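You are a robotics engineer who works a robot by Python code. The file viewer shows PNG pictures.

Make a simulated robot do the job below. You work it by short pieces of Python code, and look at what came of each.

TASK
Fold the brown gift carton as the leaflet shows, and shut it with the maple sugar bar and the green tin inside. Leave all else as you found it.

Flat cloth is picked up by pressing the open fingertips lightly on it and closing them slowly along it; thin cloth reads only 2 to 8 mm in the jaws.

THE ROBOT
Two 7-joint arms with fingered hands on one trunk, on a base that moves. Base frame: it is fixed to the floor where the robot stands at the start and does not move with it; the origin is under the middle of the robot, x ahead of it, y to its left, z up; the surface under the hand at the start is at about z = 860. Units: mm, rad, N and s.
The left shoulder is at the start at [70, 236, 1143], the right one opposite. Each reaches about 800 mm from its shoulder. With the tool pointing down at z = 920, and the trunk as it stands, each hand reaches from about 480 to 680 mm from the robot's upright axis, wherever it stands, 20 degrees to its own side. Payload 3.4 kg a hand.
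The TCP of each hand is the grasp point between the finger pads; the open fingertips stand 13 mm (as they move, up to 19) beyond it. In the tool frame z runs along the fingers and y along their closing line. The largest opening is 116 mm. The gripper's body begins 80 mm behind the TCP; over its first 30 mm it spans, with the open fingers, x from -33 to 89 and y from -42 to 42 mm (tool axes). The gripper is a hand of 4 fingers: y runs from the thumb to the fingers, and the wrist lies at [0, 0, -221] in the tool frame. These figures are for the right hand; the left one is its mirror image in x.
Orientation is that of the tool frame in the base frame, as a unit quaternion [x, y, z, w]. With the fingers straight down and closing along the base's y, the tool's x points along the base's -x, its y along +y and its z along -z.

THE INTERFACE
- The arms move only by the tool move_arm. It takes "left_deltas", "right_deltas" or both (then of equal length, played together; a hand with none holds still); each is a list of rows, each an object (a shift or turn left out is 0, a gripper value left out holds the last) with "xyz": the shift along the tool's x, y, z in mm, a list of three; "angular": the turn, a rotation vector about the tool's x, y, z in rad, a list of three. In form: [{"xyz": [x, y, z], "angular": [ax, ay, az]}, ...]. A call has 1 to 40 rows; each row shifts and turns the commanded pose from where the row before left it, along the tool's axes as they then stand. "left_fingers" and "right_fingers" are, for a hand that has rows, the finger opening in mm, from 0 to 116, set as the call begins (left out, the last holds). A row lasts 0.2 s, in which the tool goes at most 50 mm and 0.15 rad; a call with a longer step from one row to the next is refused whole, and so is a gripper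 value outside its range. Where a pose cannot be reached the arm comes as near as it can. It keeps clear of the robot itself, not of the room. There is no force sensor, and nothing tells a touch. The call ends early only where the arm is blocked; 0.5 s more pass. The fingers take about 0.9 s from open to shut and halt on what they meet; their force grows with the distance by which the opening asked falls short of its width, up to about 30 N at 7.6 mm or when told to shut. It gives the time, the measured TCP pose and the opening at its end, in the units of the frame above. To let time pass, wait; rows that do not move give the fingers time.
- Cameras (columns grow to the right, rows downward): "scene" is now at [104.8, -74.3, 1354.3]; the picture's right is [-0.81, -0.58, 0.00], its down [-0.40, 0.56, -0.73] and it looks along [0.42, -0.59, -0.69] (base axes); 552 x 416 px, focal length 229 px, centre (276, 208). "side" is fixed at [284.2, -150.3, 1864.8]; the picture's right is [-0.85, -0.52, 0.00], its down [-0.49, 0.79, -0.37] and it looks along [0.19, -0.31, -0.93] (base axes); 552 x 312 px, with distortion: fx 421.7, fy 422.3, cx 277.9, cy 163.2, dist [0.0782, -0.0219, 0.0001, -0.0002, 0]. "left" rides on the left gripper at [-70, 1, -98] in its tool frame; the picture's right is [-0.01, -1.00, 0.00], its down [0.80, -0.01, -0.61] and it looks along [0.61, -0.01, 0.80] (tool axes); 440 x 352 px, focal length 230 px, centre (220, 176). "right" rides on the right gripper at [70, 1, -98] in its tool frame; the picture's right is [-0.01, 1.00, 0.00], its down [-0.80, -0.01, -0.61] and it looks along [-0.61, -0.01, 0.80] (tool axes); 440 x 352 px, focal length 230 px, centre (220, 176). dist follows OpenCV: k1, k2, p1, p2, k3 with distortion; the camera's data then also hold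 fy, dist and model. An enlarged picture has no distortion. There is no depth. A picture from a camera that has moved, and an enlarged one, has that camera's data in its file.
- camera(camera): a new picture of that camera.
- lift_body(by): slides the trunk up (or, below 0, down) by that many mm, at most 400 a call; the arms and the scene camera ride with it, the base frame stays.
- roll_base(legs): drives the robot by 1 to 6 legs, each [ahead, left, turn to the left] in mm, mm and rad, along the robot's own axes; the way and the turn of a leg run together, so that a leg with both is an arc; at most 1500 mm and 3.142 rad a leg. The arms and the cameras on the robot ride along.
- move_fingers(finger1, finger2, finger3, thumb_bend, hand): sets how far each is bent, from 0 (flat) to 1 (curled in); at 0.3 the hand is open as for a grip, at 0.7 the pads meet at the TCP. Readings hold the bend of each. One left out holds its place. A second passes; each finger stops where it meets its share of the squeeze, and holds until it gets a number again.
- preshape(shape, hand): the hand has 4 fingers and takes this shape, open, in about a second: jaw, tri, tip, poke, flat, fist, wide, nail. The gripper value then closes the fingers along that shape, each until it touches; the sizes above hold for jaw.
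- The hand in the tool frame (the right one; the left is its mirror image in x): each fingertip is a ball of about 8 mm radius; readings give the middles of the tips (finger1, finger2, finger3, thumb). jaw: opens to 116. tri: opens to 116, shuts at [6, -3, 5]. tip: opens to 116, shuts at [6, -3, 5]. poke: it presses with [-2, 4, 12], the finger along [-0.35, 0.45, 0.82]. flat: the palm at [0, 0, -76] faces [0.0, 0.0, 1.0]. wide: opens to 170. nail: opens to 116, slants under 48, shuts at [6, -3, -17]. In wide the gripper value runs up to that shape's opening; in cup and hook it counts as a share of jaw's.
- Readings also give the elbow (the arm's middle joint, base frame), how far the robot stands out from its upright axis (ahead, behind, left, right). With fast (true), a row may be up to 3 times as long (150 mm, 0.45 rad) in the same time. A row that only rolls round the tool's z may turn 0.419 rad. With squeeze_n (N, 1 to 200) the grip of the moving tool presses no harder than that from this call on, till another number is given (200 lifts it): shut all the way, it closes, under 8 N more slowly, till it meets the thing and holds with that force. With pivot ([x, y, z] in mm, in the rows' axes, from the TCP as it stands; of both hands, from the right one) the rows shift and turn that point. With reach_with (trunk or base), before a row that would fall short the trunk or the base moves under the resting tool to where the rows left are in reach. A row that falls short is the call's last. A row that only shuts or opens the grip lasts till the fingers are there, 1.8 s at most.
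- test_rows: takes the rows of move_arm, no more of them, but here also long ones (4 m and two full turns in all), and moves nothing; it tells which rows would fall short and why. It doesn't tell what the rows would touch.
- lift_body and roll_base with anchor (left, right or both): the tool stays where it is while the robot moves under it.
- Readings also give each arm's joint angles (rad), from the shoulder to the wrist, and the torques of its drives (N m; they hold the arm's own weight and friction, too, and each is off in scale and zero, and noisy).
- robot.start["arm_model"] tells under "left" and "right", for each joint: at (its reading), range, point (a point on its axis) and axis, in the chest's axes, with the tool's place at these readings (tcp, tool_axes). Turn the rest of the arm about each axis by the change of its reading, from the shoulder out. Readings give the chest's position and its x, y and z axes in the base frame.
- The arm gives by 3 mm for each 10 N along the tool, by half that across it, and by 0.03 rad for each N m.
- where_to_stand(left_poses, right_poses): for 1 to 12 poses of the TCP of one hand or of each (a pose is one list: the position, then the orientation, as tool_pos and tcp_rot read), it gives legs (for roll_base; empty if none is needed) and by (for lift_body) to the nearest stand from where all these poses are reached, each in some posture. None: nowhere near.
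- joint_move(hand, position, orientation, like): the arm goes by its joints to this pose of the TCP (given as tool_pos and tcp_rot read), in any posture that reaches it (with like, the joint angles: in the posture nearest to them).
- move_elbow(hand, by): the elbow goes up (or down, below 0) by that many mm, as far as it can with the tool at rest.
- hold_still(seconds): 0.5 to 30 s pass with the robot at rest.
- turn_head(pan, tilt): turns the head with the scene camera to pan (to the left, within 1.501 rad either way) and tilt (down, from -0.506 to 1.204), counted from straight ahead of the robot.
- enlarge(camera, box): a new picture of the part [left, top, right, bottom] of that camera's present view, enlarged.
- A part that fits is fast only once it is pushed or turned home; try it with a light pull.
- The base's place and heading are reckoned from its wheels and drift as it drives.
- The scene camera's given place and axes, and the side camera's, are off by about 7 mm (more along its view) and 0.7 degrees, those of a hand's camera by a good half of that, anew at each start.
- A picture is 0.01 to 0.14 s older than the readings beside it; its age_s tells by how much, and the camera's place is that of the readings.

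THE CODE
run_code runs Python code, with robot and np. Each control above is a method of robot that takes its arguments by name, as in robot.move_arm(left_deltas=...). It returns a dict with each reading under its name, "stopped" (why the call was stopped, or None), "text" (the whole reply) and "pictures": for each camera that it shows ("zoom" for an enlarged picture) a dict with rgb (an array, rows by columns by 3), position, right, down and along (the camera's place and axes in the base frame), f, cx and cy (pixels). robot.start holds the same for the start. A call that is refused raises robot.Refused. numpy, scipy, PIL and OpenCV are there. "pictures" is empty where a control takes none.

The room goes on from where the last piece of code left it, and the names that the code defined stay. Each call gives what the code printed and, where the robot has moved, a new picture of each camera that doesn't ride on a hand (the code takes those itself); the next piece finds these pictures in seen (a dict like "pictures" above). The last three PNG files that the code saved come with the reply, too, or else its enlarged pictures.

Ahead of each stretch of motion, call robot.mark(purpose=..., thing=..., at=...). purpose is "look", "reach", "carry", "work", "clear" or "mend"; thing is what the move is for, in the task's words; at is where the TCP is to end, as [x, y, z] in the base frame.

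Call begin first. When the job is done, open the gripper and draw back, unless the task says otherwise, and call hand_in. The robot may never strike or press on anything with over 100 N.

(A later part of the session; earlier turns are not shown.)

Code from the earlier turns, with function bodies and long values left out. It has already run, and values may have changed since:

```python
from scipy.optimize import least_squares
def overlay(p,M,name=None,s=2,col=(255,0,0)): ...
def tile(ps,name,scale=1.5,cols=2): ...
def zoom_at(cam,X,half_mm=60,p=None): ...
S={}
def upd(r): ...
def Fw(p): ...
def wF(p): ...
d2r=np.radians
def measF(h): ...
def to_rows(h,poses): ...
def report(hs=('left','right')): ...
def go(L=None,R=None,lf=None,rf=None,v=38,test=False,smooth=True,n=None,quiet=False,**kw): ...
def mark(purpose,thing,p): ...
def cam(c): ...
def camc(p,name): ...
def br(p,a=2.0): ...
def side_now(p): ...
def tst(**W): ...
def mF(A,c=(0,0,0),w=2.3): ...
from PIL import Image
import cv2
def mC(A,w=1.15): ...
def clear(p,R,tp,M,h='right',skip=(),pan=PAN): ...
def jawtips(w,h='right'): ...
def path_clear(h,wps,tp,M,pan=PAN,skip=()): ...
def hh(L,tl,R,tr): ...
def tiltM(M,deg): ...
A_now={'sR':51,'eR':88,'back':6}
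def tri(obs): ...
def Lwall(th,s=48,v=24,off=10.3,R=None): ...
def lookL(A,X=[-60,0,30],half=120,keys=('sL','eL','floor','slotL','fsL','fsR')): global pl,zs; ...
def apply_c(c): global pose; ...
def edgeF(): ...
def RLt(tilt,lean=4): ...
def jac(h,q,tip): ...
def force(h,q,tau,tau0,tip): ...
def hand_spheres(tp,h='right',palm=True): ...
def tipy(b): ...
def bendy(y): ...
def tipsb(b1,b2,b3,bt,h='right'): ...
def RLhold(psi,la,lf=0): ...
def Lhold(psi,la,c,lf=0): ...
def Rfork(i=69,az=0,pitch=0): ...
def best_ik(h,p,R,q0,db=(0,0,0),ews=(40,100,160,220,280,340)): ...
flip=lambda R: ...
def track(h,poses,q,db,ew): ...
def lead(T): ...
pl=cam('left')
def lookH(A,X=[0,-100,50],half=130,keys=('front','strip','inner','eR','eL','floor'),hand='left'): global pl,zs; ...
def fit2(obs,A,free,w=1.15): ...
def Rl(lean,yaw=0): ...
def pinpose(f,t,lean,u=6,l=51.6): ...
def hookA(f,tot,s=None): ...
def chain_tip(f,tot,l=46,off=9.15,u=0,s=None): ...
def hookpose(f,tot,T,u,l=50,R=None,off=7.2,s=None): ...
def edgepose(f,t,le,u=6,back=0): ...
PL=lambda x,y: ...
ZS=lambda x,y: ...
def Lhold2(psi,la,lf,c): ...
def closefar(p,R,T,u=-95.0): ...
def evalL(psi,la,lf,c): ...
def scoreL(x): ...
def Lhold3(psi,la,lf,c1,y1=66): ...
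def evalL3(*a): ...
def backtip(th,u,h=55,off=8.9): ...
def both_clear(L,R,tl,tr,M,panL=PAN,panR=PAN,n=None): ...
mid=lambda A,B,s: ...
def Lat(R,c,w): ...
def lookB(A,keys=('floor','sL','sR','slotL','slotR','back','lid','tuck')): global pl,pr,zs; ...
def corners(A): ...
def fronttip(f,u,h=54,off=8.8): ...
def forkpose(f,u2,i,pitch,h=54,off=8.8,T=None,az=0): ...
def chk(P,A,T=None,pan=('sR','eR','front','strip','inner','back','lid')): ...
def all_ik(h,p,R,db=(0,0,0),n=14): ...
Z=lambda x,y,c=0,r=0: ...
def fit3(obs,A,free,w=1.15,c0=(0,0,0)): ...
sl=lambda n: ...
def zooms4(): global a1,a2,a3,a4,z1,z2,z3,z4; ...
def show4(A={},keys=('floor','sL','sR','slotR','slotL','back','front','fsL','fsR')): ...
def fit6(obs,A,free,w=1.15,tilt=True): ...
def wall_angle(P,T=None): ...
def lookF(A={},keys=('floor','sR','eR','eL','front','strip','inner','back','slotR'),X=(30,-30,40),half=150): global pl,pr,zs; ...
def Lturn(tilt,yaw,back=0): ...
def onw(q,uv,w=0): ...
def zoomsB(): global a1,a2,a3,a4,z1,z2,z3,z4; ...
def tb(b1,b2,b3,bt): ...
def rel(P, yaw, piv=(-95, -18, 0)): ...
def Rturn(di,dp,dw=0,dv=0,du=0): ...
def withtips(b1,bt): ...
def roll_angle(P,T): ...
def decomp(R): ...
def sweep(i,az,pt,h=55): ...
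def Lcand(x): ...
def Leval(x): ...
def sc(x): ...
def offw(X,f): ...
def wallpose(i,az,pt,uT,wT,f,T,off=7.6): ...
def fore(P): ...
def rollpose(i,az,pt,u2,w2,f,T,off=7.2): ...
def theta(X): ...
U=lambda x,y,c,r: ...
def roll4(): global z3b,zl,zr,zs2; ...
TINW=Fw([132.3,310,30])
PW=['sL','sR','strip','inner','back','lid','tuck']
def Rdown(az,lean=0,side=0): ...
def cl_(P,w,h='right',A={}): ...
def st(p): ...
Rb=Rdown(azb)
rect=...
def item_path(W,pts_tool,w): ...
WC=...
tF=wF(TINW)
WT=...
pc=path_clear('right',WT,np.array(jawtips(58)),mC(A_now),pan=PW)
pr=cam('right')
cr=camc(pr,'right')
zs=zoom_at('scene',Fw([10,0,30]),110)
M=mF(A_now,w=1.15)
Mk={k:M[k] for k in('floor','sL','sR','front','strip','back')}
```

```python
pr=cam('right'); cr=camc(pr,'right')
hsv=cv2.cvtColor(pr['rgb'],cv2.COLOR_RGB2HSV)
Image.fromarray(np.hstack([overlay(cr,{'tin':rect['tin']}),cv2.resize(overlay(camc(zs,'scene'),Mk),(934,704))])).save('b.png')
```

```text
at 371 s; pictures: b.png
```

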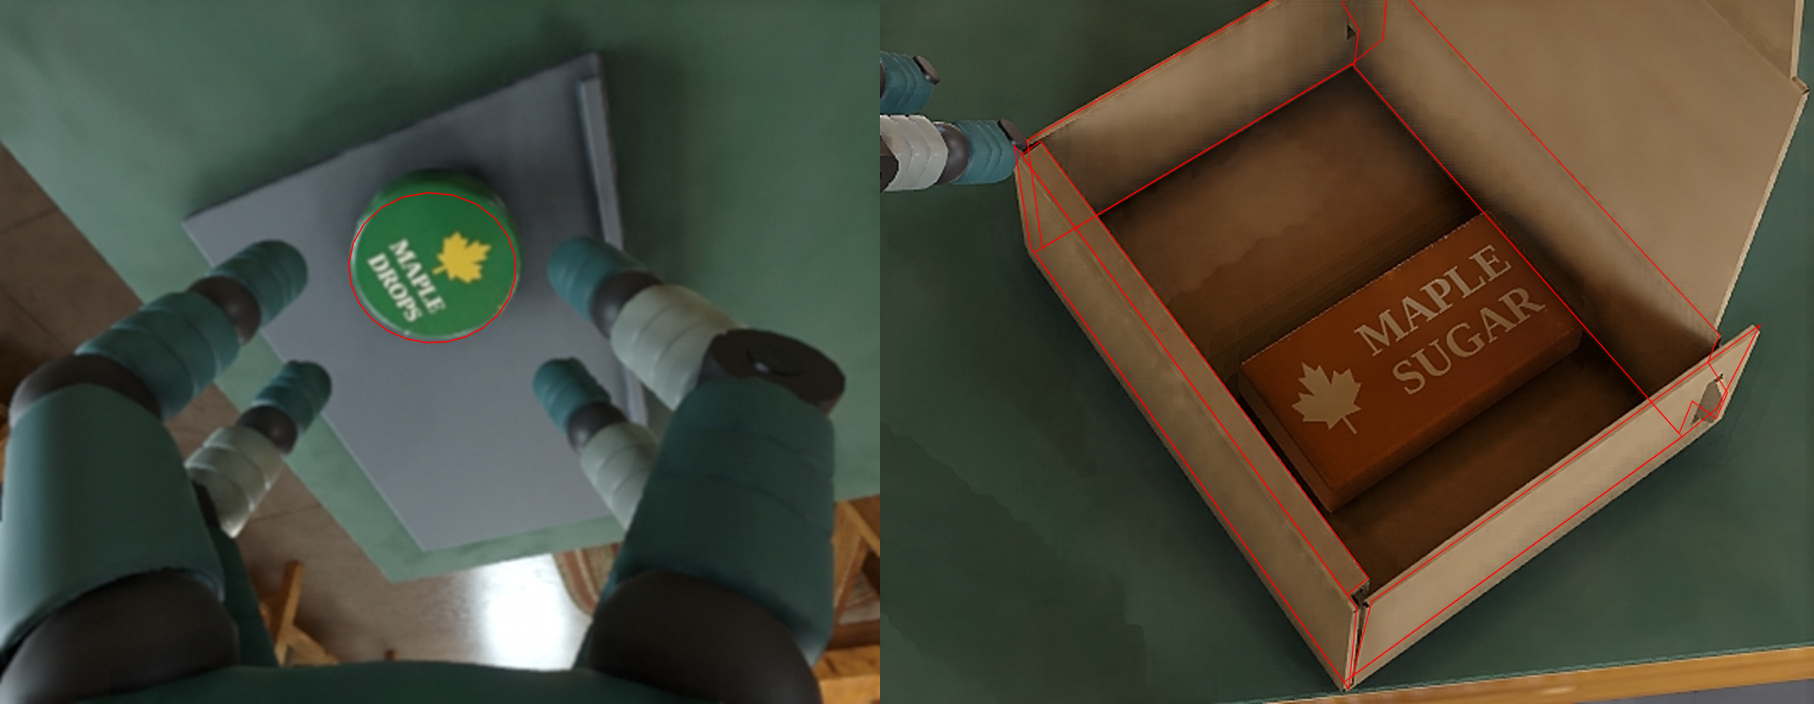

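```python
G=np.array([143.8,300.0,22.0]); Rt=Rdown(42)
mark('reach','green tin',G)
go(R=[(G+[0,0,24],Rt),(G,Rt)],n=5,rf=64)
upd(robot.move_arm(right_deltas=[{}],right_fingers=0,squeeze_n=12)); report(['right'])
pr=cam('right'); zs=zoom_at('scene',Fw(G),60); tile([br(pr,1.4),br(zs,1.3)],'a.png',1.7)
tinp=np.array([[28.5*np.cos(t),28.5*np.sin(t),z] for t in np.linspace(0,6.28,24) for z in(-7,5,17)])
WC=[(np.array([144,299,62.]),Rt),(np.array([160,230,102.]),Rdown(42)),(np.array([182,110,108.]),Rdown(42)),(np.array([155,5,108.]),Rdown(28)),(np.array([60,-4,108.]),Rdown(6)),(np.array([-20,1,104.]),Rdown(0)),(np.array([-43,4,92.]),Rdown(0))]
print(tst(R=WC+[(np.array([-43,4,18.]),Rdown(0))]))
for o in item_path(WC,tinp,43): print(o)
print(hh(measF('left'),np.array(S['left_fingertips']),WC[-1],np.array(jawtips(43))))
```

```text
t 372.4 5 rows
right pos [142.3 298.6  23.5] err [-1.5 -1.4  1.5] rot [ 0.27 -0.18  0.07] w 63.0 bend [0.48, 0.48, 0.48, 0.48] elbow [410. 159. 301.]
   tips [[101.0, 315.8, 18.7], [130.0, 340.8, 19.3], [183.2, 282.2, 19.0], [155.0, 255.9, 19.2]]
   q [0.682, 0.737, -0.752, 1.185, 0.949, -1.452, 0.443] tau [9.9, 4.49, 4.47, 2.41, -0.11, 0.09, -0.07]
right pos [142.3 298.8  23.3] err [-1.5 -1.2  1.3] rot [ 0.27 -0.18  0.07] w 41.2 bend [0.56, 0.56, 0.57, 0.56] elbow [410. 159. 301.]
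   tips [[109.3, 307.4, 19.2], [138.0, 332.2, 19.6], [175.7, 290.4, 19.1], [147.1, 265.3, 19.3]]
   q [0.682, 0.737, -0.752, 1.185, 0.949, -1.45, 0.443] tau [10.28, 4.59, 4.76, 3.13, -0.03, 0.01, -0.11]
every row is in reach
([144.0, 300.0, 33.0], 'sR', 196.4, 'lid', (158.5, 'cam'))
([144.0, 299.0, 53.0], 'sR', 195.7, 'lid', (157.4, 'cam'))
([145.0, 293.0, 74.0], 'sR', 189.9, 'lid', (150.4, 'cam'))
([152.0, 268.0, 91.0], 'sR', 167.4, 'tuck', (125.6, 'cam'))
([159.0, 236.0, 101.0], 'sR', 142.0, 'tuck', (96.3, 'cam'))
([165.0, 209.0, 104.0], 'sR', 121.2, 'tuck', (72.6, 'cam'))
([171.0, 181.0, 106.0], 'sR', 103.0, 'tuck', (51.4, 'cam'))
([178.0, 153.0, 107.0], 'sR', 87.5, 'tuck', (36.8, 'cam'))
([181.0, 124.0, 108.0], 'sR', 76.1, 'tuck', (33.8, 'cam'))
([181.0, 94.0, 108.0], 'sR', 67.9, 'tuck', (40.4, 'cam'))
([176.0, 59.0, 108.0], 'sR', 62.6, 'lid', (41.7, '1d1.0'))
([168.0, 27.0, 108.0], 'sR', 55.0, 'lid', (34.2, '1d1.0'))
([158.0, 7.0, 108.0], 'sR', 46.1, 'lid', (35.4, '1d1.0'))
([144.0, 2.0, 108.0], 'sR', 35.5, 'lid', (29.1, '1d1.0'))
([122.0, -1.0, 108.0], 'sR', 24.6, 'lid', (21.2, '1d1.0'))
([96.0, -3.0, 108.0], 'sR', 24.3, 'lid', (19.1, '2d1.0'))
([68.0, -4.0, 108.0], 'sR', 24.4, 'lid', (13.0, '2d1.0'))
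([40.0, -4.0, 108.0], 'sR', 31.5, 'lid', (13.3, '2d1.0'))
([11.0, -2.0, 107.0], 'strip', 36.9, 'lid', (12.0, '2d1.0'))
([-18.0, 1.0, 104.0], 'inner', 37.6, 'lid', (10.2, '2d1.0'))
([-35.0, 3.0, 98.0], 'sL', 27.7, 'lid', (8.0, '1d1.0'))
([-43.0, 4.0, 92.0], 'sL', 17.8, 'lid', (6.6, '1d1.0'))
(39.8, '1d0.0', '3d1.0')
at 374 s; pictures: scene, side, a.png
```

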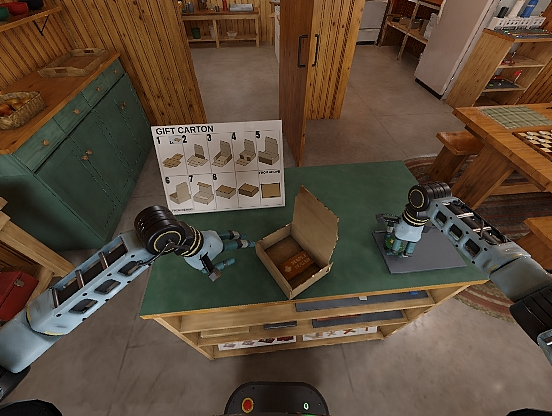

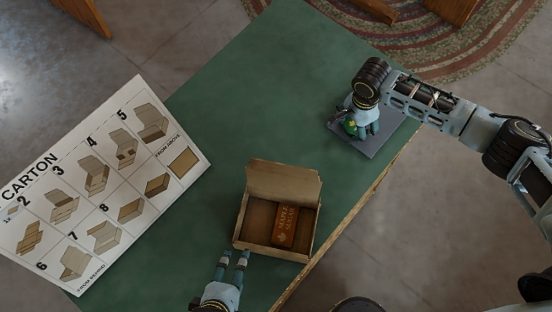

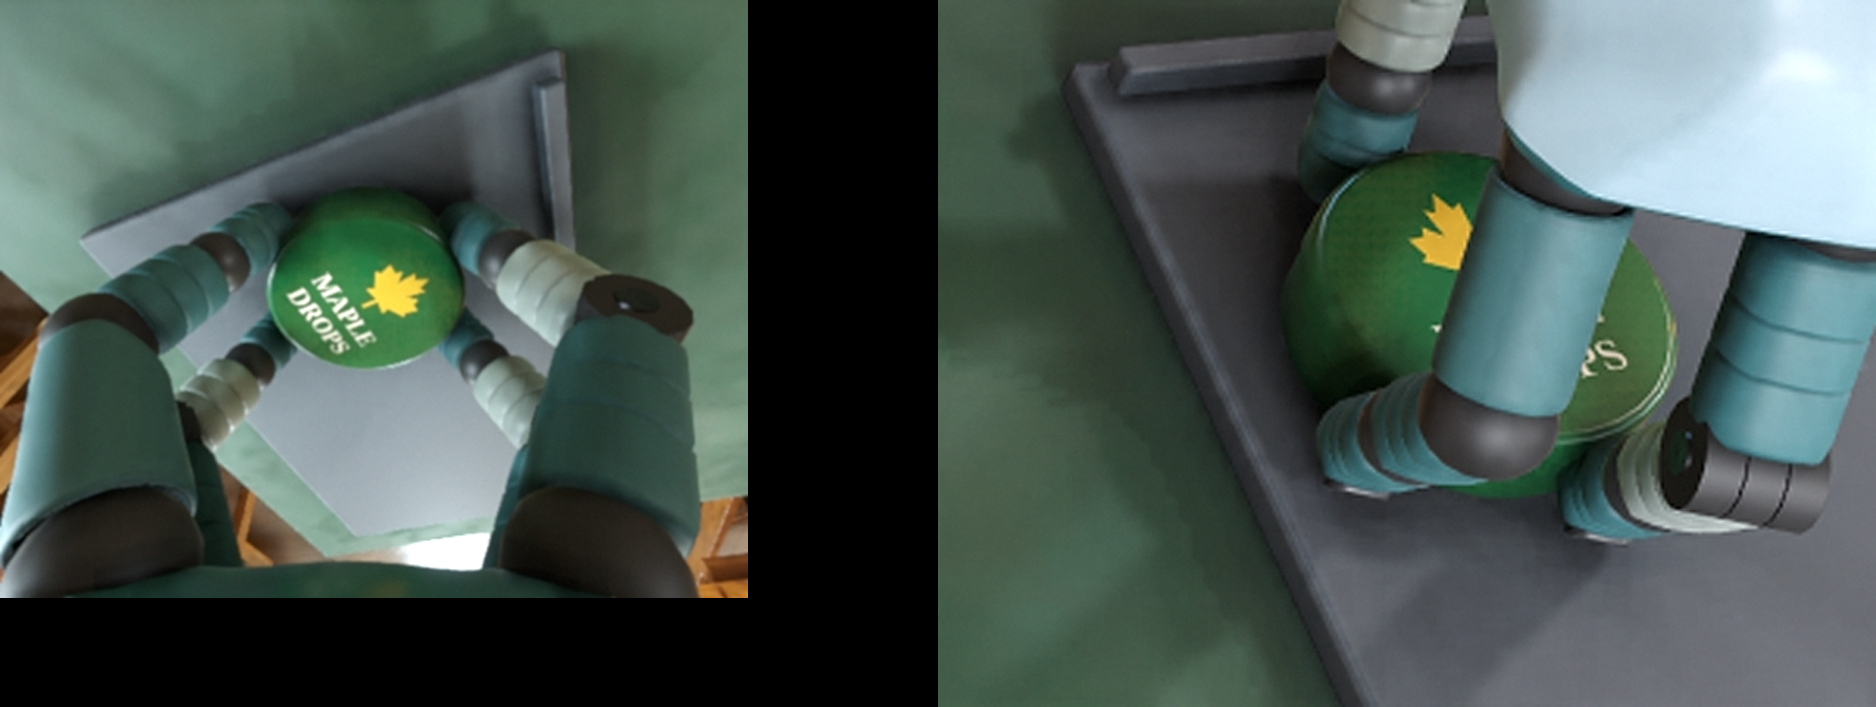

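```python
mark('carry','green tin',[-43,4,19])
go(R=WC,v=36)
pr=cam('right'); zs=zoom_at('side',Fw([-10,0,60]),130); M=mF(A_now,w=1.15); Mk={k:M[k] for k in('floor','sL','sR','front','strip','back','lid')}
Image.fromarray(np.hstack([overlay(camc(pr,'right'),Mk),cv2.resize(overlay(side_now(zs),Mk),(1233,704))])).save('a.png')
```

```text
t 379.6 22 rows
right pos [-44.1   2.8  91.6] err [-1.1 -1.2 -0.4] rot [ 0.21 -0.15 -0.04] w 40.9 bend [0.56, 0.57, 0.57, 0.56] elbow [255.  65. 294.]
   tips [[-63.6, 31.0, 87.9], [-25.0, 30.4, 87.9], [-25.0, -25.8, 87.3], [-63.0, -25.3, 87.6]]
   q [0.911, 0.098, -1.04, 1.23, 0.796, -1.696, 1.854] tau [11.88, -1.55, 3.89, 3.56, -0.06, 0.0, -0.08]
at 380 s; pictures: scene, side
```

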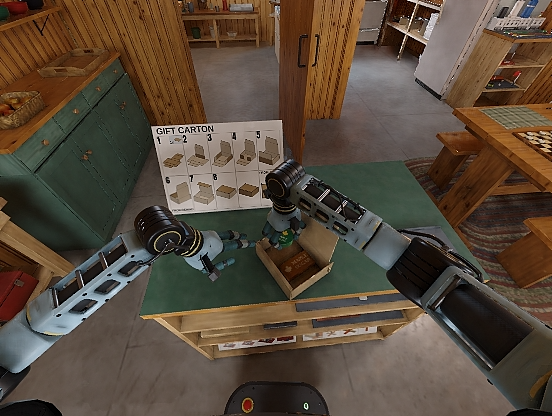

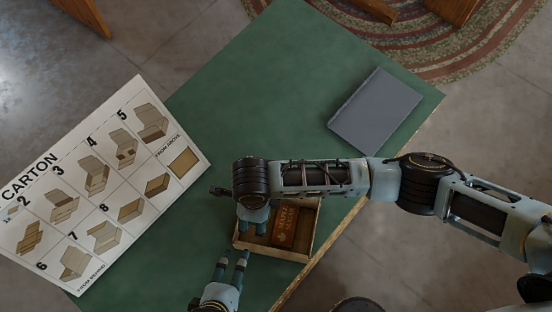

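```python
pr=cam('right'); zs=zoom_at('side',Fw([-10,0,120]),130); M=mF(A_now,w=1.15); Mk={k:M[k] for k in('floor','sL','sR','front','strip','back','lid','tuck')}
Image.fromarray(np.hstack([overlay(camc(pr,'right'),Mk),cv2.resize(overlay(side_now(zs),Mk),(1233,704))])).save('c.png')
for v in(3,4,5): print(v,[cl_((np.array([-43,v,w]),Rdown(0)),o) for w,o in((40,41),(19,41),(19,49))])
```

```text
3 [{'sL': (16.0, 'Td0.0'), 'strip': (6.3, '3d1.0'), 'inner': (6.3, 'Td1.0'), 'back': (9.1, '1d1.0'), 'lid': (6.5, '1d1.0')}, {'sL': (14.7, 'Tp0.2'), 'strip': (7.9, '3p0.2'), 'inner': (4.3, 'Td1.0'), 'back': (5.8, '1d1.0'), 'lid': (9.2, '1p0.2'), 'tuck': (24.2, 'wrist')}, {'sL': (14.7, 'Tp0.2'), 'strip': (6.1, 'Tp0.2'), 'inner': (2.3, 'Td1.0'), 'back': (3.9, '1d1.0'), 'lid': (7.2, '1d1.0'), 'tuck': (24.2, 'wrist')}]
4 [{'sL': (16.0, 'Td0.0'), 'strip': (7.2, '3d1.0'), 'inner': (7.2, 'Td1.0'), 'back': (8.3, '1d1.0'), 'lid': (5.5, '1d1.0')}, {'sL': (14.7, 'Tp0.2'), 'strip': (8.8, '3p0.2'), 'inner': (5.3, 'Td1.0'), 'back': (4.8, '1d1.0'), 'lid': (8.2, '1p0.2'), 'tuck': (23.2, 'wrist')}, {'sL': (14.7, 'Tp0.2'), 'strip': (7.0, '3p0.2'), 'inner': (3.3, 'Td1.0'), 'back': (2.9, '1d1.0'), 'lid': (6.4, '1d1.0'), 'tuck': (23.2, 'wrist')}]
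5 [{'sL': (16.0, 'Td0.0'), 'strip': (8.1, '3d1.0'), 'inner': (8.1, '3d1.0'), 'back': (7.5, '1d1.0'), 'lid': (4.5, '1d1.0')}, {'sL': (14.7, 'Tp0.2'), 'strip': (9.8, '3p0.2'), 'inner': (6.3, '3d1.0'), 'back': (3.8, '1d1.0'), 'lid': (7.2, '1p0.2'), 'tuck': (22.2, 'wrist')}, {'sL': (14.7, 'Tp0.2'), 'strip': (8.0, '3p0.2'), 'inner': (4.3, 'Td1.0'), 'back': (1.9, '1d1.0'), 'lid': (5.5, '1p0.2'), 'tuck': (22.2, 'wrist')}]
at 380 s; pictures: none, as the robot has not moved
```

```python
Image.fromarray(np.hstack([overlay(camc(pr,'right'),Mk),cv2.resize(overlay(side_now(zs),Mk),(1233,704))[:,150:1150]])).save('c.png')
```

```text
at 380 s; pictures: c.png
```

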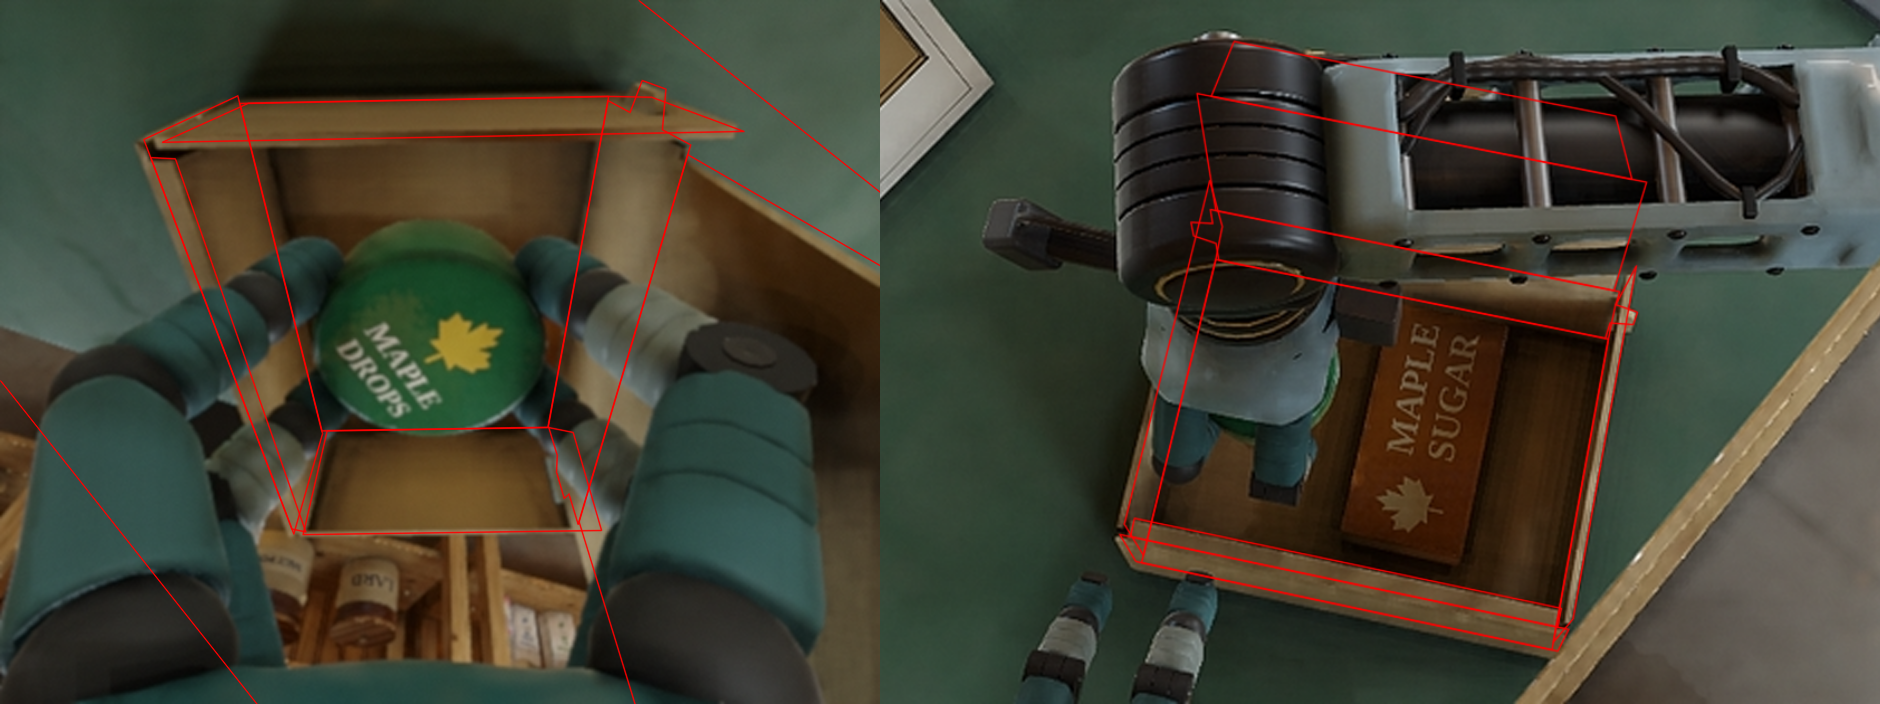

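```python
Rp=Rdown(0,2)
go(R=[(np.array([-42.5,5,60.]),Rp),(np.array([-42.5,5.5,27.]),Rp),(np.array([-42.5,5.5,19.2]),Rp)],n=8)
mark('clear','green tin',[-43,4,100])
upd(robot.move_arm(right_deltas=[{}],right_fingers=51)); report(['right'])
pr=cam('right'); zs=zoom_at('scene',Fw([-10,0,30]),110); M=mF(A_now,w=1.15); Mk={k:M[k] for k in('floor','sL','sR','front','strip','back')}
Image.fromarray(np.hstack([overlay(camc(pr,'right'),Mk),cv2.resize(overlay(camc(zs,'scene'),Mk),(934,704))])).save('a.png')
```

```text
t 381.9 8 rows
right pos [-44.9   3.7  18.7] err [-2.4 -1.8 -0.5] rot [-0.02  0.01 -0.04] w 40.9 bend [0.56, 0.57, 0.57, 0.56] elbow [256.  45. 281.]
   tips [[-64.3, 32.0, 15.9], [-25.7, 31.4, 15.8], [-26.8, -23.5, 13.8], [-63.8, -24.3, 13.9]]
   q [0.841, 0.049, -1.096, 1.058, 0.71, -1.522, 1.806] tau [11.43, -1.71, 3.56, 4.03, -0.13, 0.06, -0.05]
right pos [-44.9   3.9  19. ] err [-2.4 -1.6 -0.2] rot [-0.02  0.01 -0.04] w 50.7 bend [0.53, 0.53, 0.53, 0.52] elbow [256.  45. 281.]
   tips [[-63.8, 37.0, 16.3], [-25.9, 36.7, 16.5], [-26.3, -28.5, 13.6], [-63.8, -29.2, 13.9]]
   q [0.841, 0.049, -1.096, 1.058, 0.71, -1.522, 1.806] tau [11.39, -2.32, 3.41, 3.58, -0.09, 0.05, -0.06]
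at 383 s; pictures: scene, side, a.png
```

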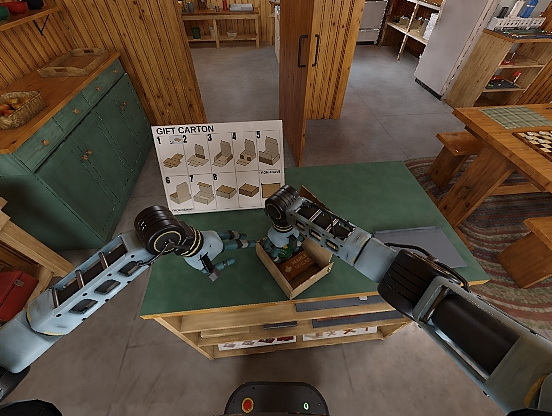

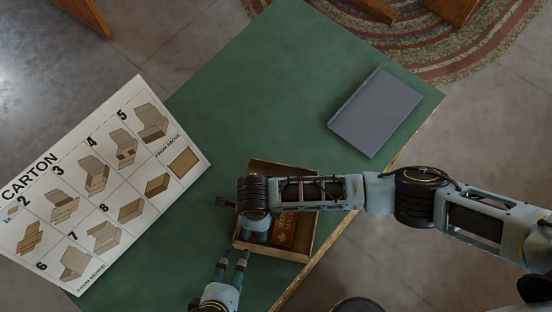

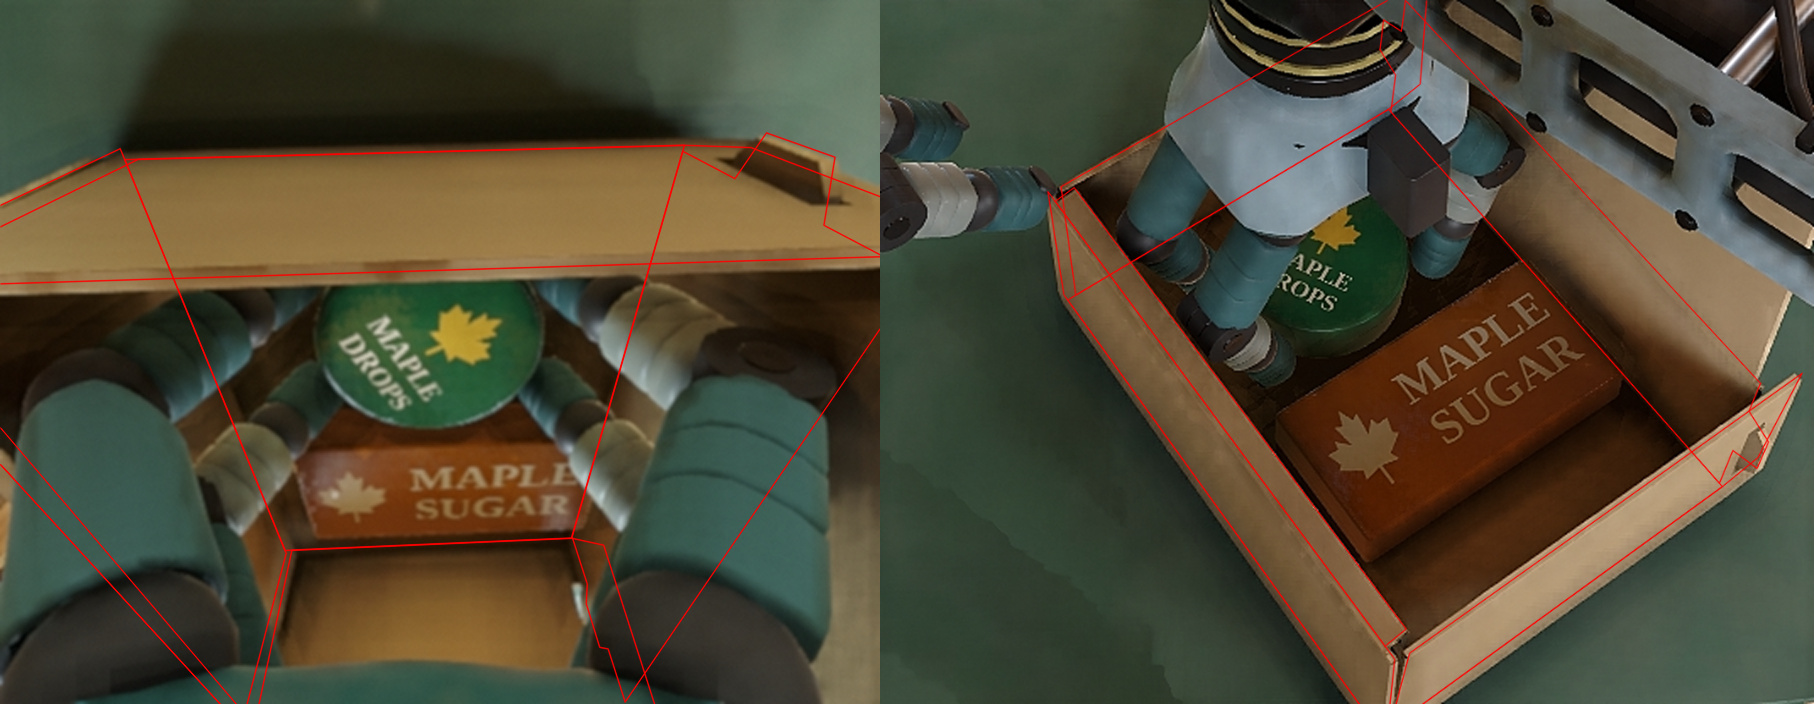

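```python
def CH(alpha=0,back=88.2):
    H=np.array([66.8+64*np.cos(d2r(back)),1.15+64*np.sin(d2r(back))]); t=d2r(back+alpha); return H,H+124*np.array([np.cos(t),np.sin(t)]),t
def lidpt(a,off,alpha=0,back=88.2):   # a below crease, off>0 outer side
    H,C,t=CH(alpha,back); e=np.array([np.cos(t),np.sin(t)]); n=np.array([np.sin(t),-np.cos(t)]); return C-a*e+off*n
def tuckpt(l,off,beta,alpha=0,back=88.2):
    H,C,t=CH(alpha,back); t+=d2r(beta); e=np.array([np.cos(t),np.sin(t)]); n=np.array([np.sin(t),-np.cos(t)]); return C+l*e+off*n
def pegpose(beta,a,op,i=20,uB=52,r=8.2,alpha=0):
    T=np.array(jawtips(op),float); R0=Rfork(i,0,0); d0=(R0@(T[0]-T[2]))[1:]; d=np.linalg.norm(d0); A=lidpt(a,-r,alpha)
    l=least_squares(lambda x:np.linalg.norm(tuckpt(x[0],r,beta,alpha)-A)-d,[45]).x[0]; B=tuckpt(l,r,beta,alpha)
    pt=np.degrees(np.arctan2(*(B-A)[::-1])-np.arctan2(*d0[::-1])); R=Rfork(i,0,pt)
    return (np.array([uB,*B])-R@T[0],R),round(l,1),round(pt,1)
def tclear(P,op,A,h='right',pan=('lid','tuck','back','sR','strip')):
    M=mC({**A_now,**A}); T=np.array(jawtips(op,h),float); o={}
    for f in('1','2','3','T','rest'):
        sk=tuple(x for x in('1','2','3','T','palm','wrist','cam','block') if (x!=f if f!='rest' else x in('1','2','3','T')))
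        c=clear(*P,T,M,h,skip=sk,pan=list(pan)); k=min(c,key=lambda k:c[k][0]); o[f]=(k,)+c[k]
    return o
PLw=(np.array([-15,-62.5,48.]),Rdown(0,20)); TLw=np.array(jawtips(8,'left'),float)
ST1=[(0,12,24),(20,12,24),(45,14,24),(45,12,14),(70,16,14),(90,22,14),(102,30,14)]
for b,a,op in ST1:
    P,l,pt=pegpose(b,a,op); print(b,a,op,'l',l,'pitch',pt,P[0].round(0),tclear(P,op,{'tuck':b}),hh(PLw,TLw,P,np.array(jawtips(op)))[0])
print(tclear(PLw,8,{},'left',pan=('inner','strip','front')))
print(tclear(PLw,40,{},'left',pan=('inner','strip','front')),(PLw[0]+np.array(jawtips(40,'left'))@PLw[1].T).round(0))
```

```text
0 12 24 l 39.1 pitch 28.6 [ 63.  72. 204.] {'1': ('tuck', -1.0, '1d0.0'), '2': ('tuck', 17.1, '2d0.0'), '3': ('lid', -0.9, '3d0.0'), 'T': ('tuck', 17.2, 'Td0.0'), 'rest': ('lid', 61.5, 'palm')} 109.0
20 12 24 l 41.3 pitch 44.5 [ 63.  65. 205.] {'1': ('tuck', -1.0, '1d0.0'), '2': ('tuck', 14.9, '2d0.0'), '3': ('lid', -0.9, '3d0.0'), 'T': ('tuck', 18.5, 'Td0.0'), 'rest': ('tuck', 62.4, 'palm')} 97.9
45 14 24 l 43.9 pitch 65.0 [ 63.  55. 202.] {'1': ('tuck', -0.9, '1d0.0'), '2': ('tuck', 12.3, '2d0.0'), '3': ('lid', -0.9, '3d0.0'), 'T': ('tuck', 19.8, 'Td0.0'), 'rest': ('tuck', 63.3, 'palm')} 89.8
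45 12 14 l 38.2 pitch 54.4 [ 63.  57. 201.] {'1': ('tuck', -0.9, '1d0.0'), '2': ('tuck', 6.0, '2d0.0'), '3': ('lid', -0.9, '3d0.0'), 'T': ('tuck', 12.1, 'Td0.0'), 'rest': ('tuck', 62.1, 'palm')} 91.8
70 16 14 l 40.9 pitch 74.3 [ 63.  49. 193.] {'1': ('tuck', -0.9, '1d0.0'), '2': ('tuck', 2.9, '2d0.0'), '3': ('lid', -0.9, '3d0.0'), 'T': ('tuck', 12.5, 'Td0.0'), 'rest': ('tuck', 62.6, 'palm')} 80.7
90 22 14 l 43.7 pitch 87.9 [ 63.  45. 183.] {'1': ('tuck', -0.9, '1d0.0'), '2': ('tuck', -1.1, '2d0.0'), '3': ('lid', -0.9, '3d0.0'), 'T': ('tuck', 12.6, 'Td0.0'), 'rest': ('tuck', 63.4, 'palm')} 59.3
102 30 14 l 44.1 pitch 90.0 [ 63.  44. 174.] {'1': ('tuck', -0.9, '1d0.0'), '2': ('tuck', -7.2, '2d0.0'), '3': ('lid', -0.9, '3d0.0'), 'T': ('tuck', 12.1, 'Td0.0'), 'rest': ('tuck', 63.9, 'palm')} 55.1
{'1': ('inner', 2.3, '1d0.0'), '2': ('inner', 2.3, '2d0.0'), '3': ('front', -4.6, '3d0.0'), 'T': ('front', -4.6, 'Td0.0'), 'rest': ('strip', 56.3, 'palm')}
{'1': ('inner', 17.3, '1d0.0'), '2': ('inner', 17.3, '2d0.0'), '3': ('front', 10.6, '3d0.0'), 'T': ('front', 10.6, 'Td0.0'), 'rest': ('strip', 56.3, 'palm')} [[  4. -34.  53.]
 [-34. -34.  53.]
 [-34. -87.  34.]
 [  4. -87.  34.]]
at 383 s; pictures: none, as the robot has not moved
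```

```python
OP=20
FOLD=[pegpose(b,a,OP)[0] for b,a in[(0,11),(20,11),(45,13),(70,18),(88,24),(98,30)]]
for (b,a) in [(0,11),(20,11),(45,13),(70,18),(88,24),(98,30)]:
    P,l,pt=pegpose(b,a,OP); print(b,l,pt,P[0].round(0),tclear(P,OP,{'tuck':b})['2'])
PE=(FOLD[0][0].copy(),Rfork(20,0,6)); print(tclear(PE,OP,{}))
PRE=(PE[0]+[62,0,8],Rfork(20,0,6)); print(tclear(PRE,51,{}))
WR=[(np.array([-43.5,5,55.]),Rp),(np.array([-40,3,98.]),Rp),(np.array([20,-2,128.]),Rfork(72,0,2)),(np.array([110,10,180.]),Rfork(40,0,4)),(np.array([135,45,206.]),Rfork(24,0,6)),PRE]
PLw=(np.array([-15,-65.3,48.]),Rdown(0,20)); PLpre=(PLw[0]+[0,-8,50],PLw[1])
WL=[(np.array([-45,-135,112.]),Rdown(0,23)),PLpre]
tL=np.array(S['left_fingertips'])
both_clear(WL,WR,np.array(jawtips(44,'left'),float),np.array(jawtips(51),float),mC(A_now),panL=PW+['front'],panR=PW)
print(tst(L=WL,R=WR)); print(tst(L=WL+[PLw])); print(robot.test_rows(right_deltas=to_rows('right',WR+[PE]+FOLD))['text'])
```

```text
0 37.0 24.6 [ 63.  72. 204.] ('tuck', 14.9, '2d0.0')
20 39.2 40.6 [ 63.  65. 205.] ('tuck', 12.7, '2d0.0')
45 41.7 61.2 [ 63.  56. 202.] ('tuck', 10.1, '2d0.0')
70 43.9 80.0 [ 63.  48. 192.] ('tuck', 6.4, '2d0.0')
88 46.3 91.6 [ 63.  44. 183.] ('tuck', 2.4, '2d0.0')
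98 47.2 95.0 [ 63.  43. 176.] ('tuck', -1.7, '2d0.0')
{'1': ('tuck', 5.7, '1d0.0'), '2': ('lid', 10.6, '2d0.0'), '3': ('lid', 6.8, '3d0.0'), 'T': ('tuck', 11.7, 'Td0.0'), 'rest': ('tuck', 60.5, 'palm')}
{'1': ('tuck', 44.6, '1d0.0'), '2': ('lid', 47.8, '2d0.0'), '3': ('lid', 45.3, '3d0.0'), 'T': ('tuck', 47.0, 'Td0.0'), 'rest': ('lid', 122.7, 'palm')}
[ -59. -163.  115.] [-43.   5.  31.] hh (85.6, '1d0.1', 'palm') L strip (77.7, '1d0.0') R lid (2.8, '1d1.0')
[ -56. -158.  114.] [-43.   5.  54.] hh (71.0, '1d0.0', '3d1.0') L strip (73.8, '1d0.0') R lid (4.0, '1d1.0')
[ -53. -151.  114.] [-41.   3.  92.] hh (55.2, '1d0.1', '3d1.0') L strip (68.1, '1d0.0') R lid (6.7, '1d1.0')
[ -49. -144.  113.] [-30.   1. 109.] hh (45.5, '1d0.7', 'Td1.0') L strip (62.5, '1d0.0') R lid (9.2, '2d1.0')
[ -46. -137.  112.] [ -4.  -1. 119.] hh (34.0, '1d0.9', 'Td1.0') L strip (57.2, '1d0.0') R lid (11.6, '2d1.0')
[ -42. -129.  111.] [ 21.  -2. 129.] hh (38.4, '1d1.0', 'Td1.0') L strip (52.3, '1d0.0') R lid (12.8, '2d1.0')
[ -39. -122.  110.] [ 42.  -1. 140.] hh (50.4, '1d1.0', 'Td0.6') L strip (47.7, '1d0.0') R lid (12.4, '2d1.0')
[ -35. -115.  109.] [ 63.   0. 150.] hh (60.8, '1d1.0', 'Td0.0') L strip (43.6, '1d0.0') R tuck (12.6, '1d1.0')
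[ -32. -108.  107.] [ 82.   3. 161.] hh (72.2, '1d1.0', 'Td0.0') L strip (40.1, '1d0.0') R lid (15.2, '1d0.9')
[ -28. -101.  106.] [ 99.   7. 172.] hh (85.8, '1d1.0', 'Td0.0') L strip (36.7, '1d0.0') R lid (20.4, '1d0.3')
[-25. -94. 104.] [113.  12. 183.] hh (93.8, 'cam', 'Td0.7') L strip (33.7, '1d0.0') R lid (24.2, '1d0.0')
[-22. -87. 102.] [127.  23. 194.] hh (104.0, 'cam', 'Td0.3') L strip (31.7, '1d0.0') R lid (31.9, '1d0.0')
[-18. -80. 100.] [135.  42. 205.] hh (117.0, 'cam', 'Td0.1') L strip (30.8, '2d0.0') R tuck (41.8, '1d0.0')
[-16. -76.  99.] [131.  60. 210.] hh (127.1, 'cam', 'Td0.3') L strip (29.4, '3d0.0') R tuck (43.0, '1d0.0')
[-15. -73.  98.] [125.  72. 212.] hh (133.5, 'cam', 'Td0.4') L strip (27.1, '3d0.0') R tuck (44.6, '1d0.0')
right hand would fall short: row 10, 11, 12, 13 (row 10: joint 4 at its end (1 is at the shoulder); short by 6.0 mm and 0.035 rad; another posture of the arm reaches the last pose; with reach_with the robot looks for a place from which the rows are in reach)
every row is in reach
right hand would fall short: row 4, 5, 6, 7 (row 4: joint 4 at its end (1 is at the shoulder); short by 20.0 mm and 0.105 rad; another posture of the arm reaches the last pose; with reach_with the robot looks for a place from which the rows are in reach)
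right fingertips at the last pose, as now bent (base frame): [[366.0, -386.0, 1067.0], [366.0, -424.0, 1071.0], [368.0, -430.0, 1005.0], [368.0, -392.0, 1002.0]]
at 383 s; pictures: scene, side
```

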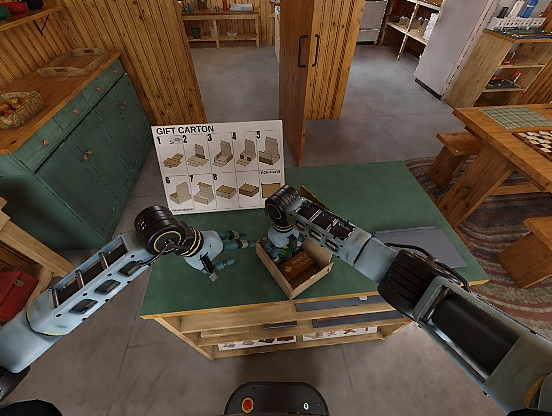

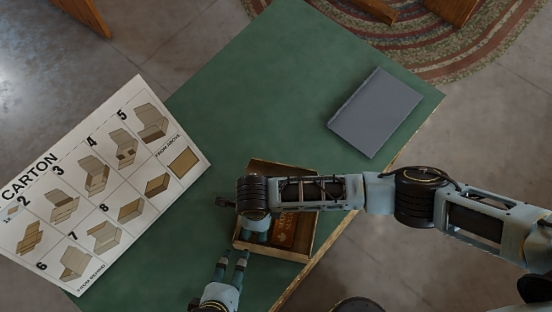

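```python
PRE=(PE[0]+[48,0,2],Rfork(24,0,6)); print(tclear(PRE,51,{}))
WR=[(np.array([-43.5,5,55.]),Rp),(np.array([-40,3,98.]),Rp),(np.array([25,-3,118.]),Rfork(78,0,2)),(np.array([108,8,135.]),Rfork(60,0,2)),(np.array([130,55,165.]),Rfork(42,0,3)),PRE]
both_clear(WL,WR,np.array(jawtips(44,'left'),float),np.array(jawtips(51),float),mC(A_now),panL=PW+['front'],panR=PW)
print(tst(L=WL,R=WR)); print(robot.test_rows(right_deltas=to_rows('right',WR+[PE]+FOLD))['text'])
```

```text
{'1': ('tuck', 32.4, '1d0.0'), '2': ('lid', 38.1, '2d0.0'), '3': ('lid', 35.5, '3d0.0'), 'T': ('tuck', 35.7, 'Td0.0'), 'rest': ('tuck', 105.4, 'palm')}
[ -59. -163.  115.] [-43.   5.  29.] hh (85.9, '1d0.0', 'palm') L strip (77.8, '1d0.0') R lid (2.8, '1d1.0')
[ -57. -158.  115.] [-43.   5.  50.] hh (73.1, '1d0.0', '3p0.2') L strip (74.2, '1d0.0') R lid (3.7, '1d1.0')
[ -53. -152.  114.] [-42.   4.  84.] hh (57.1, '1d0.0', '3d1.0') L strip (68.9, '1d0.0') R lid (5.9, '1d1.0')
[ -50. -145.  113.] [-34.   2. 104.] hh (48.4, '2d0.6', 'Td1.0') L strip (63.7, '1d0.0') R lid (8.6, '2d1.0')
[ -47. -139.  112.] [ -2.  -2. 113.] hh (36.1, '1d0.7', 'Td1.0') L strip (58.7, '1d0.0') R lid (12.2, '2d1.0')
[ -44. -132.  112.] [ 31.  -3. 119.] hh (45.5, '1d1.0', 'Td1.0') L strip (54.0, '1d0.0') R lid (13.6, '2d1.0')
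[ -40. -125.  111.] [ 63.  -1. 125.] hh (69.4, '1d1.0', 'Td0.9') L strip (49.6, '1d0.0') R lid (12.3, '1d1.0')
[ -37. -119.  109.] [ 92.   3. 130.] hh (91.5, '1d0.6', 'Td0.0') L strip (45.6, '1d0.0') R lid (10.0, '1d1.0')
[ -34. -112.  108.] [110.   9. 136.] hh (103.0, '1d0.7', 'Td0.0') L strip (42.0, '1d0.0') R lid (18.5, '1d0.4')
[ -31. -106.  107.] [120.  24. 145.] hh (112.7, '1d1.0', 'Td0.0') L strip (38.9, '1d0.0') R lid (15.3, '1d0.0')
[-28. -99. 105.] [128.  43. 155.] hh (123.1, '1d1.0', 'Td0.0') L strip (35.8, '1d0.0') R lid (18.6, '1d0.0')
[-24. -93. 104.] [130.  56. 166.] hh (128.1, '1d1.0', 'Td0.0') L strip (33.2, '1d0.0') R lid (25.9, '1d0.0')
[-21. -86. 102.] [128.  64. 178.] hh (128.0, '1d1.0', 'Td0.0') L strip (31.5, '1d0.0') R lid (29.1, '1d0.0')
[-18. -80. 100.] [122.  70. 191.] hh (126.2, '1d1.0', 'Td0.0') L strip (30.8, '1d0.0') R lid (33.8, '1d0.0')
[-16. -75.  99.] [115.  72. 201.] hh (123.9, '1d1.0', 'Td0.0') L strip (29.3, '3d0.0') R tuck (33.9, '1d0.0')
[-15. -73.  98.] [111.  72. 206.] hh (122.3, '1p0.2', 'Td0.0') L strip (27.1, '3d0.0') R tuck (32.4, '1d0.0')
right hand would fall short: row 11, 12, 13 (row 11: joint 4 at its end (1 is at the shoulder); short by 9.0 mm and 0.035 rad; another posture of the arm reaches the last pose; with reach_with the robot looks for a place from which the rows are in reach)
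right hand would fall short: row 5, 6 (row 5: joint 4 at its end (1 is at the shoulder); short by 20.0 mm and 0.105 rad; another posture of the arm reaches the last pose; with reach_with the robot looks for a place from which the rows are in reach)
right fingertips at the last pose, as now bent (base frame): [[366.0, -386.0, 1067.0], [366.0, -424.0, 1070.0], [368.0, -430.0, 1005.0], [368.0, -392.0, 1001.0]]
at 383 s; pictures: scene, side
```

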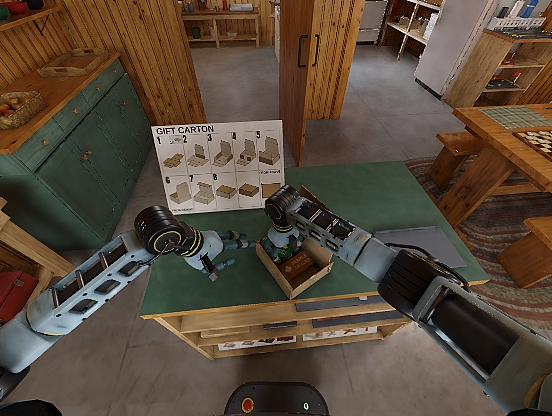

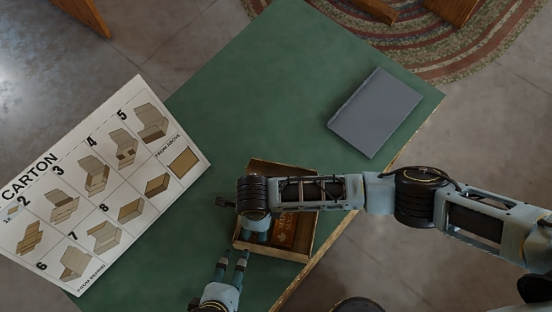

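```python
WR=[(np.array([-43.5,5,55.]),Rp),(np.array([-40,3,98.]),Rp),(np.array([25,-4,114.]),Rfork(78,0,2)),(np.array([108,2,120.]),Rfork(58,0,1)),(np.array([128,50,124.]),Rfork(38,0,1)),(np.array([104,70,145.]),Rfork(26,0,3)),(np.array([70,72,184.]),Rfork(21,0,5)),PE]
both_clear(WL,WR,np.array(jawtips(44,'left'),float),np.array(jawtips(51),float),mC(A_now),panL=PW+['front'],panR=PW)
print(tst(L=WL,R=WR)); print(robot.test_rows(right_deltas=to_rows('right',WR+FOLD))['text'])
q=np.array([-0.19,0.56,-0.298,2.356,0.504,-1.44,1.538])
for P in [PE]+FOLD:
    o=best_ik('right',*P,q); print(o); q=np.array(o[0][1]) if o else q
```

```text
[ -59. -163.  115.] [-43.   5.  29.] hh (86.1, '1d0.0', 'palm') L strip (78.1, '1d0.0') R lid (2.8, '1d1.0')
[ -57. -159.  115.] [-43.   5.  50.] hh (74.0, '1d0.0', '3p0.2') L strip (74.9, '1d0.0') R lid (3.7, '1d1.0')
[ -54. -153.  114.] [-42.   4.  84.] hh (58.9, '1d0.0', '3d1.0') L strip (70.2, '1d0.0') R lid (5.9, '1d1.0')
[ -51. -148.  114.] [-34.   2. 103.] hh (51.1, '2d0.4', 'Td1.0') L strip (65.6, '1d0.0') R lid (8.7, '2d1.0')
[ -48. -142.  113.] [ -1.  -2. 111.] hh (39.5, '1d0.7', 'Td1.0') L strip (61.2, '1d0.0') R lid (12.9, '2d1.0')
[ -46. -136.  112.] [ 32.  -4. 115.] hh (49.8, '1d0.9', 'Td1.0') L strip (56.9, '1d0.0') R lid (14.4, '2d1.0')
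[ -43. -130.  111.] [ 61.  -3. 117.] hh (71.4, '1d1.0', 'Td1.0') L strip (52.9, '1d0.0') R lid (14.0, '1d1.0')
[ -40. -125.  110.] [ 88.  -1. 118.] hh (91.4, '1d0.3', 'Td0.0') L strip (49.1, '1d0.0') R lid (12.3, '1d1.0')
[ -37. -119.  109.] [106.   1. 120.] hh (103.3, '1d0.3', 'Td0.0') L strip (45.6, '1d0.0') R lid (21.4, '1d0.7')
[ -34. -113.  108.] [116.   9. 121.] hh (110.1, '1d0.4', 'Td0.0') L strip (42.4, '1d0.0') R lid (22.6, '1d0.1')
[ -31. -107.  107.] [123.  25. 122.] hh (119.3, '1d0.6', 'Td0.0') L strip (39.7, '1d0.0') R lid (17.0, '1d0.0')
[ -29. -102.  106.] [127.  42. 123.] hh (127.2, '1d0.7', 'Td0.0') L strip (37.0, '1d0.0') R lid (19.5, '1d0.0')
[-26. -96. 104.] [126.  55. 126.] hh (128.6, '1d0.9', 'Td0.0') L strip (34.4, '1d0.0') R lid (24.2, '1d0.0')
[-23. -90. 103.] [114.  66. 136.] hh (119.9, '1d1.0', 'Td0.0') L strip (32.5, '1d0.0') R lid (23.7, '1d0.0')
[-20. -85. 101.] [ 98.  71. 151.] hh (105.8, '1d1.0', 'Td0.0') L strip (31.2, '1d0.0') R lid (22.0, '1d0.0')
[-18. -79. 100.] [ 75.  72. 175.] hh (92.1, '1d1.0', 'Td0.0') L strip (30.7, '1d0.0') R tuck (21.8, '1d0.0')
[-16. -75.  99.] [ 66.  72. 194.] hh (89.0, '1d1.0', '3d0.0') L strip (29.0, '3d0.0') R tuck (21.4, '1d0.0')
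[-15. -73.  98.] [ 63.  72. 204.] hh (88.1, '1d1.0', '3d0.0') L strip (27.1, '3d0.0') R tuck (21.1, '1d0.0')
every row is in reach
every row is in reach
right fingertips at the last pose, as now bent (base frame): [[366.0, -386.0, 1067.0], [366.0, -424.0, 1070.0], [368.0, -430.0, 1005.0], [368.0, -392.0, 1001.0]]
[(np.float64(0.16), [-0.4, -0.03, 0.06, 2.36, 0.76, -0.96, 0.72], [499.0, -119.0, 193.0])]
[(np.float64(0.13), [-0.47, 0.01, -0.03, 2.38, 0.6, -0.78, 0.52], [517.0, -122.0, 199.0])]
[(np.float64(0.12), [-0.53, 0.07, -0.12, 2.39, 0.42, -0.59, 0.41], [538.0, -120.0, 206.0])]
[(np.float64(0.17), [-0.58, 0.15, -0.24, 2.34, 0.08, -0.34, 0.4], [558.0, -111.0, 213.0])]
[(np.float64(0.26), [-0.59, 0.2, -0.3, 2.25, -0.67, -0.15, 0.83], [566.0, -102.0, 216.0])]
[(np.float64(0.35), [-0.58, 0.21, -0.33, 2.17, 1.32, 0.13, -1.35], [566.0, -100.0, 216.0])]
[(np.float64(0.39), [-0.57, 0.23, -0.34, 2.13, 1.02, 0.17, -1.1], [566.0, -95.0, 215.0])]
at 383 s; pictures: scene, side
```

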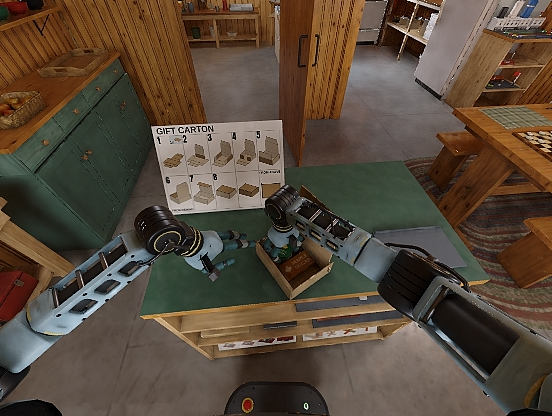

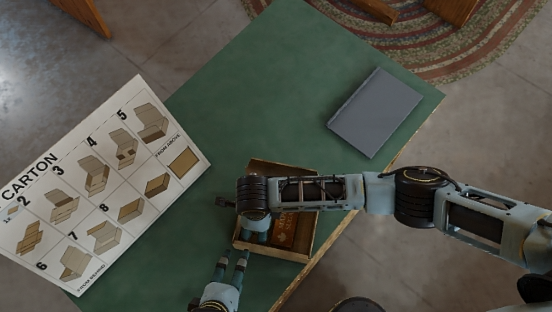

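```python
mark('reach','brown gift carton: tuck flap',PE[0])
go(L=WL,R=WR,lf=44,v=32)
def look3(A={},keys=('floor','sL','sR','front','strip','back','lid','tuck'),name='a.png',X=(10,10,120),half=170):
    global zs,zu_,pr,pl
    zs=zoom_at('scene',Fw(X),half); zu_=zoom_at('side',Fw(X),half*.8); pr=cam('right'); pl=cam('left'); M=mF({**A_now,**A},w=1.15); Mk={k:M[k] for k in keys}
    tile([overlay({**a,'rgb':br(a,1.3)},Mk) for a in(camc(zs,'scene'),side_now(zu_),camc(pr,'right'),camc(pl,'left'))],name,.8)
look3()
```

```text
t 388.5 21 rows
left pos [-18.  -72.8  99.6] err [-3.   0.5  1.6] rot [ 0.08  0.61 -0.21] w 43.7 bend [0.55, 0.55, 0.55, 0.55] elbow [  36. -436.  213.]
   tips [[1.0, -42.9, 104.8], [-36.3, -43.3, 105.8], [-37.4, -98.7, 86.6], [1.3, -99.4, 84.8]]
   q [0.36, 0.295, -0.698, 1.916, -2.615, 1.625, 3.014] tau [6.14, -0.87, 4.86, 3.42, 0.21, -0.31, -0.04]
right pos [ 62.1  70.8 204.2] err [-1.1 -1.7  0.6] rot [ 0.16 -0.14 -0.06] w 50.8 bend [0.53, 0.53, 0.53, 0.52] elbow [556. 151. 336.]
   tips [[51.9, 101.8, 224.1], [65.2, 105.3, 188.8], [64.4, 40.5, 181.9], [51.5, 35.9, 216.5]]
   q [0.051, 1.185, -0.695, 2.372, -0.164, -0.469, 2.566] tau [4.69, 4.77, 3.92, 3.86, -0.29, 0.35, -0.08]
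at 388 s; pictures: scene, side, a.png
```

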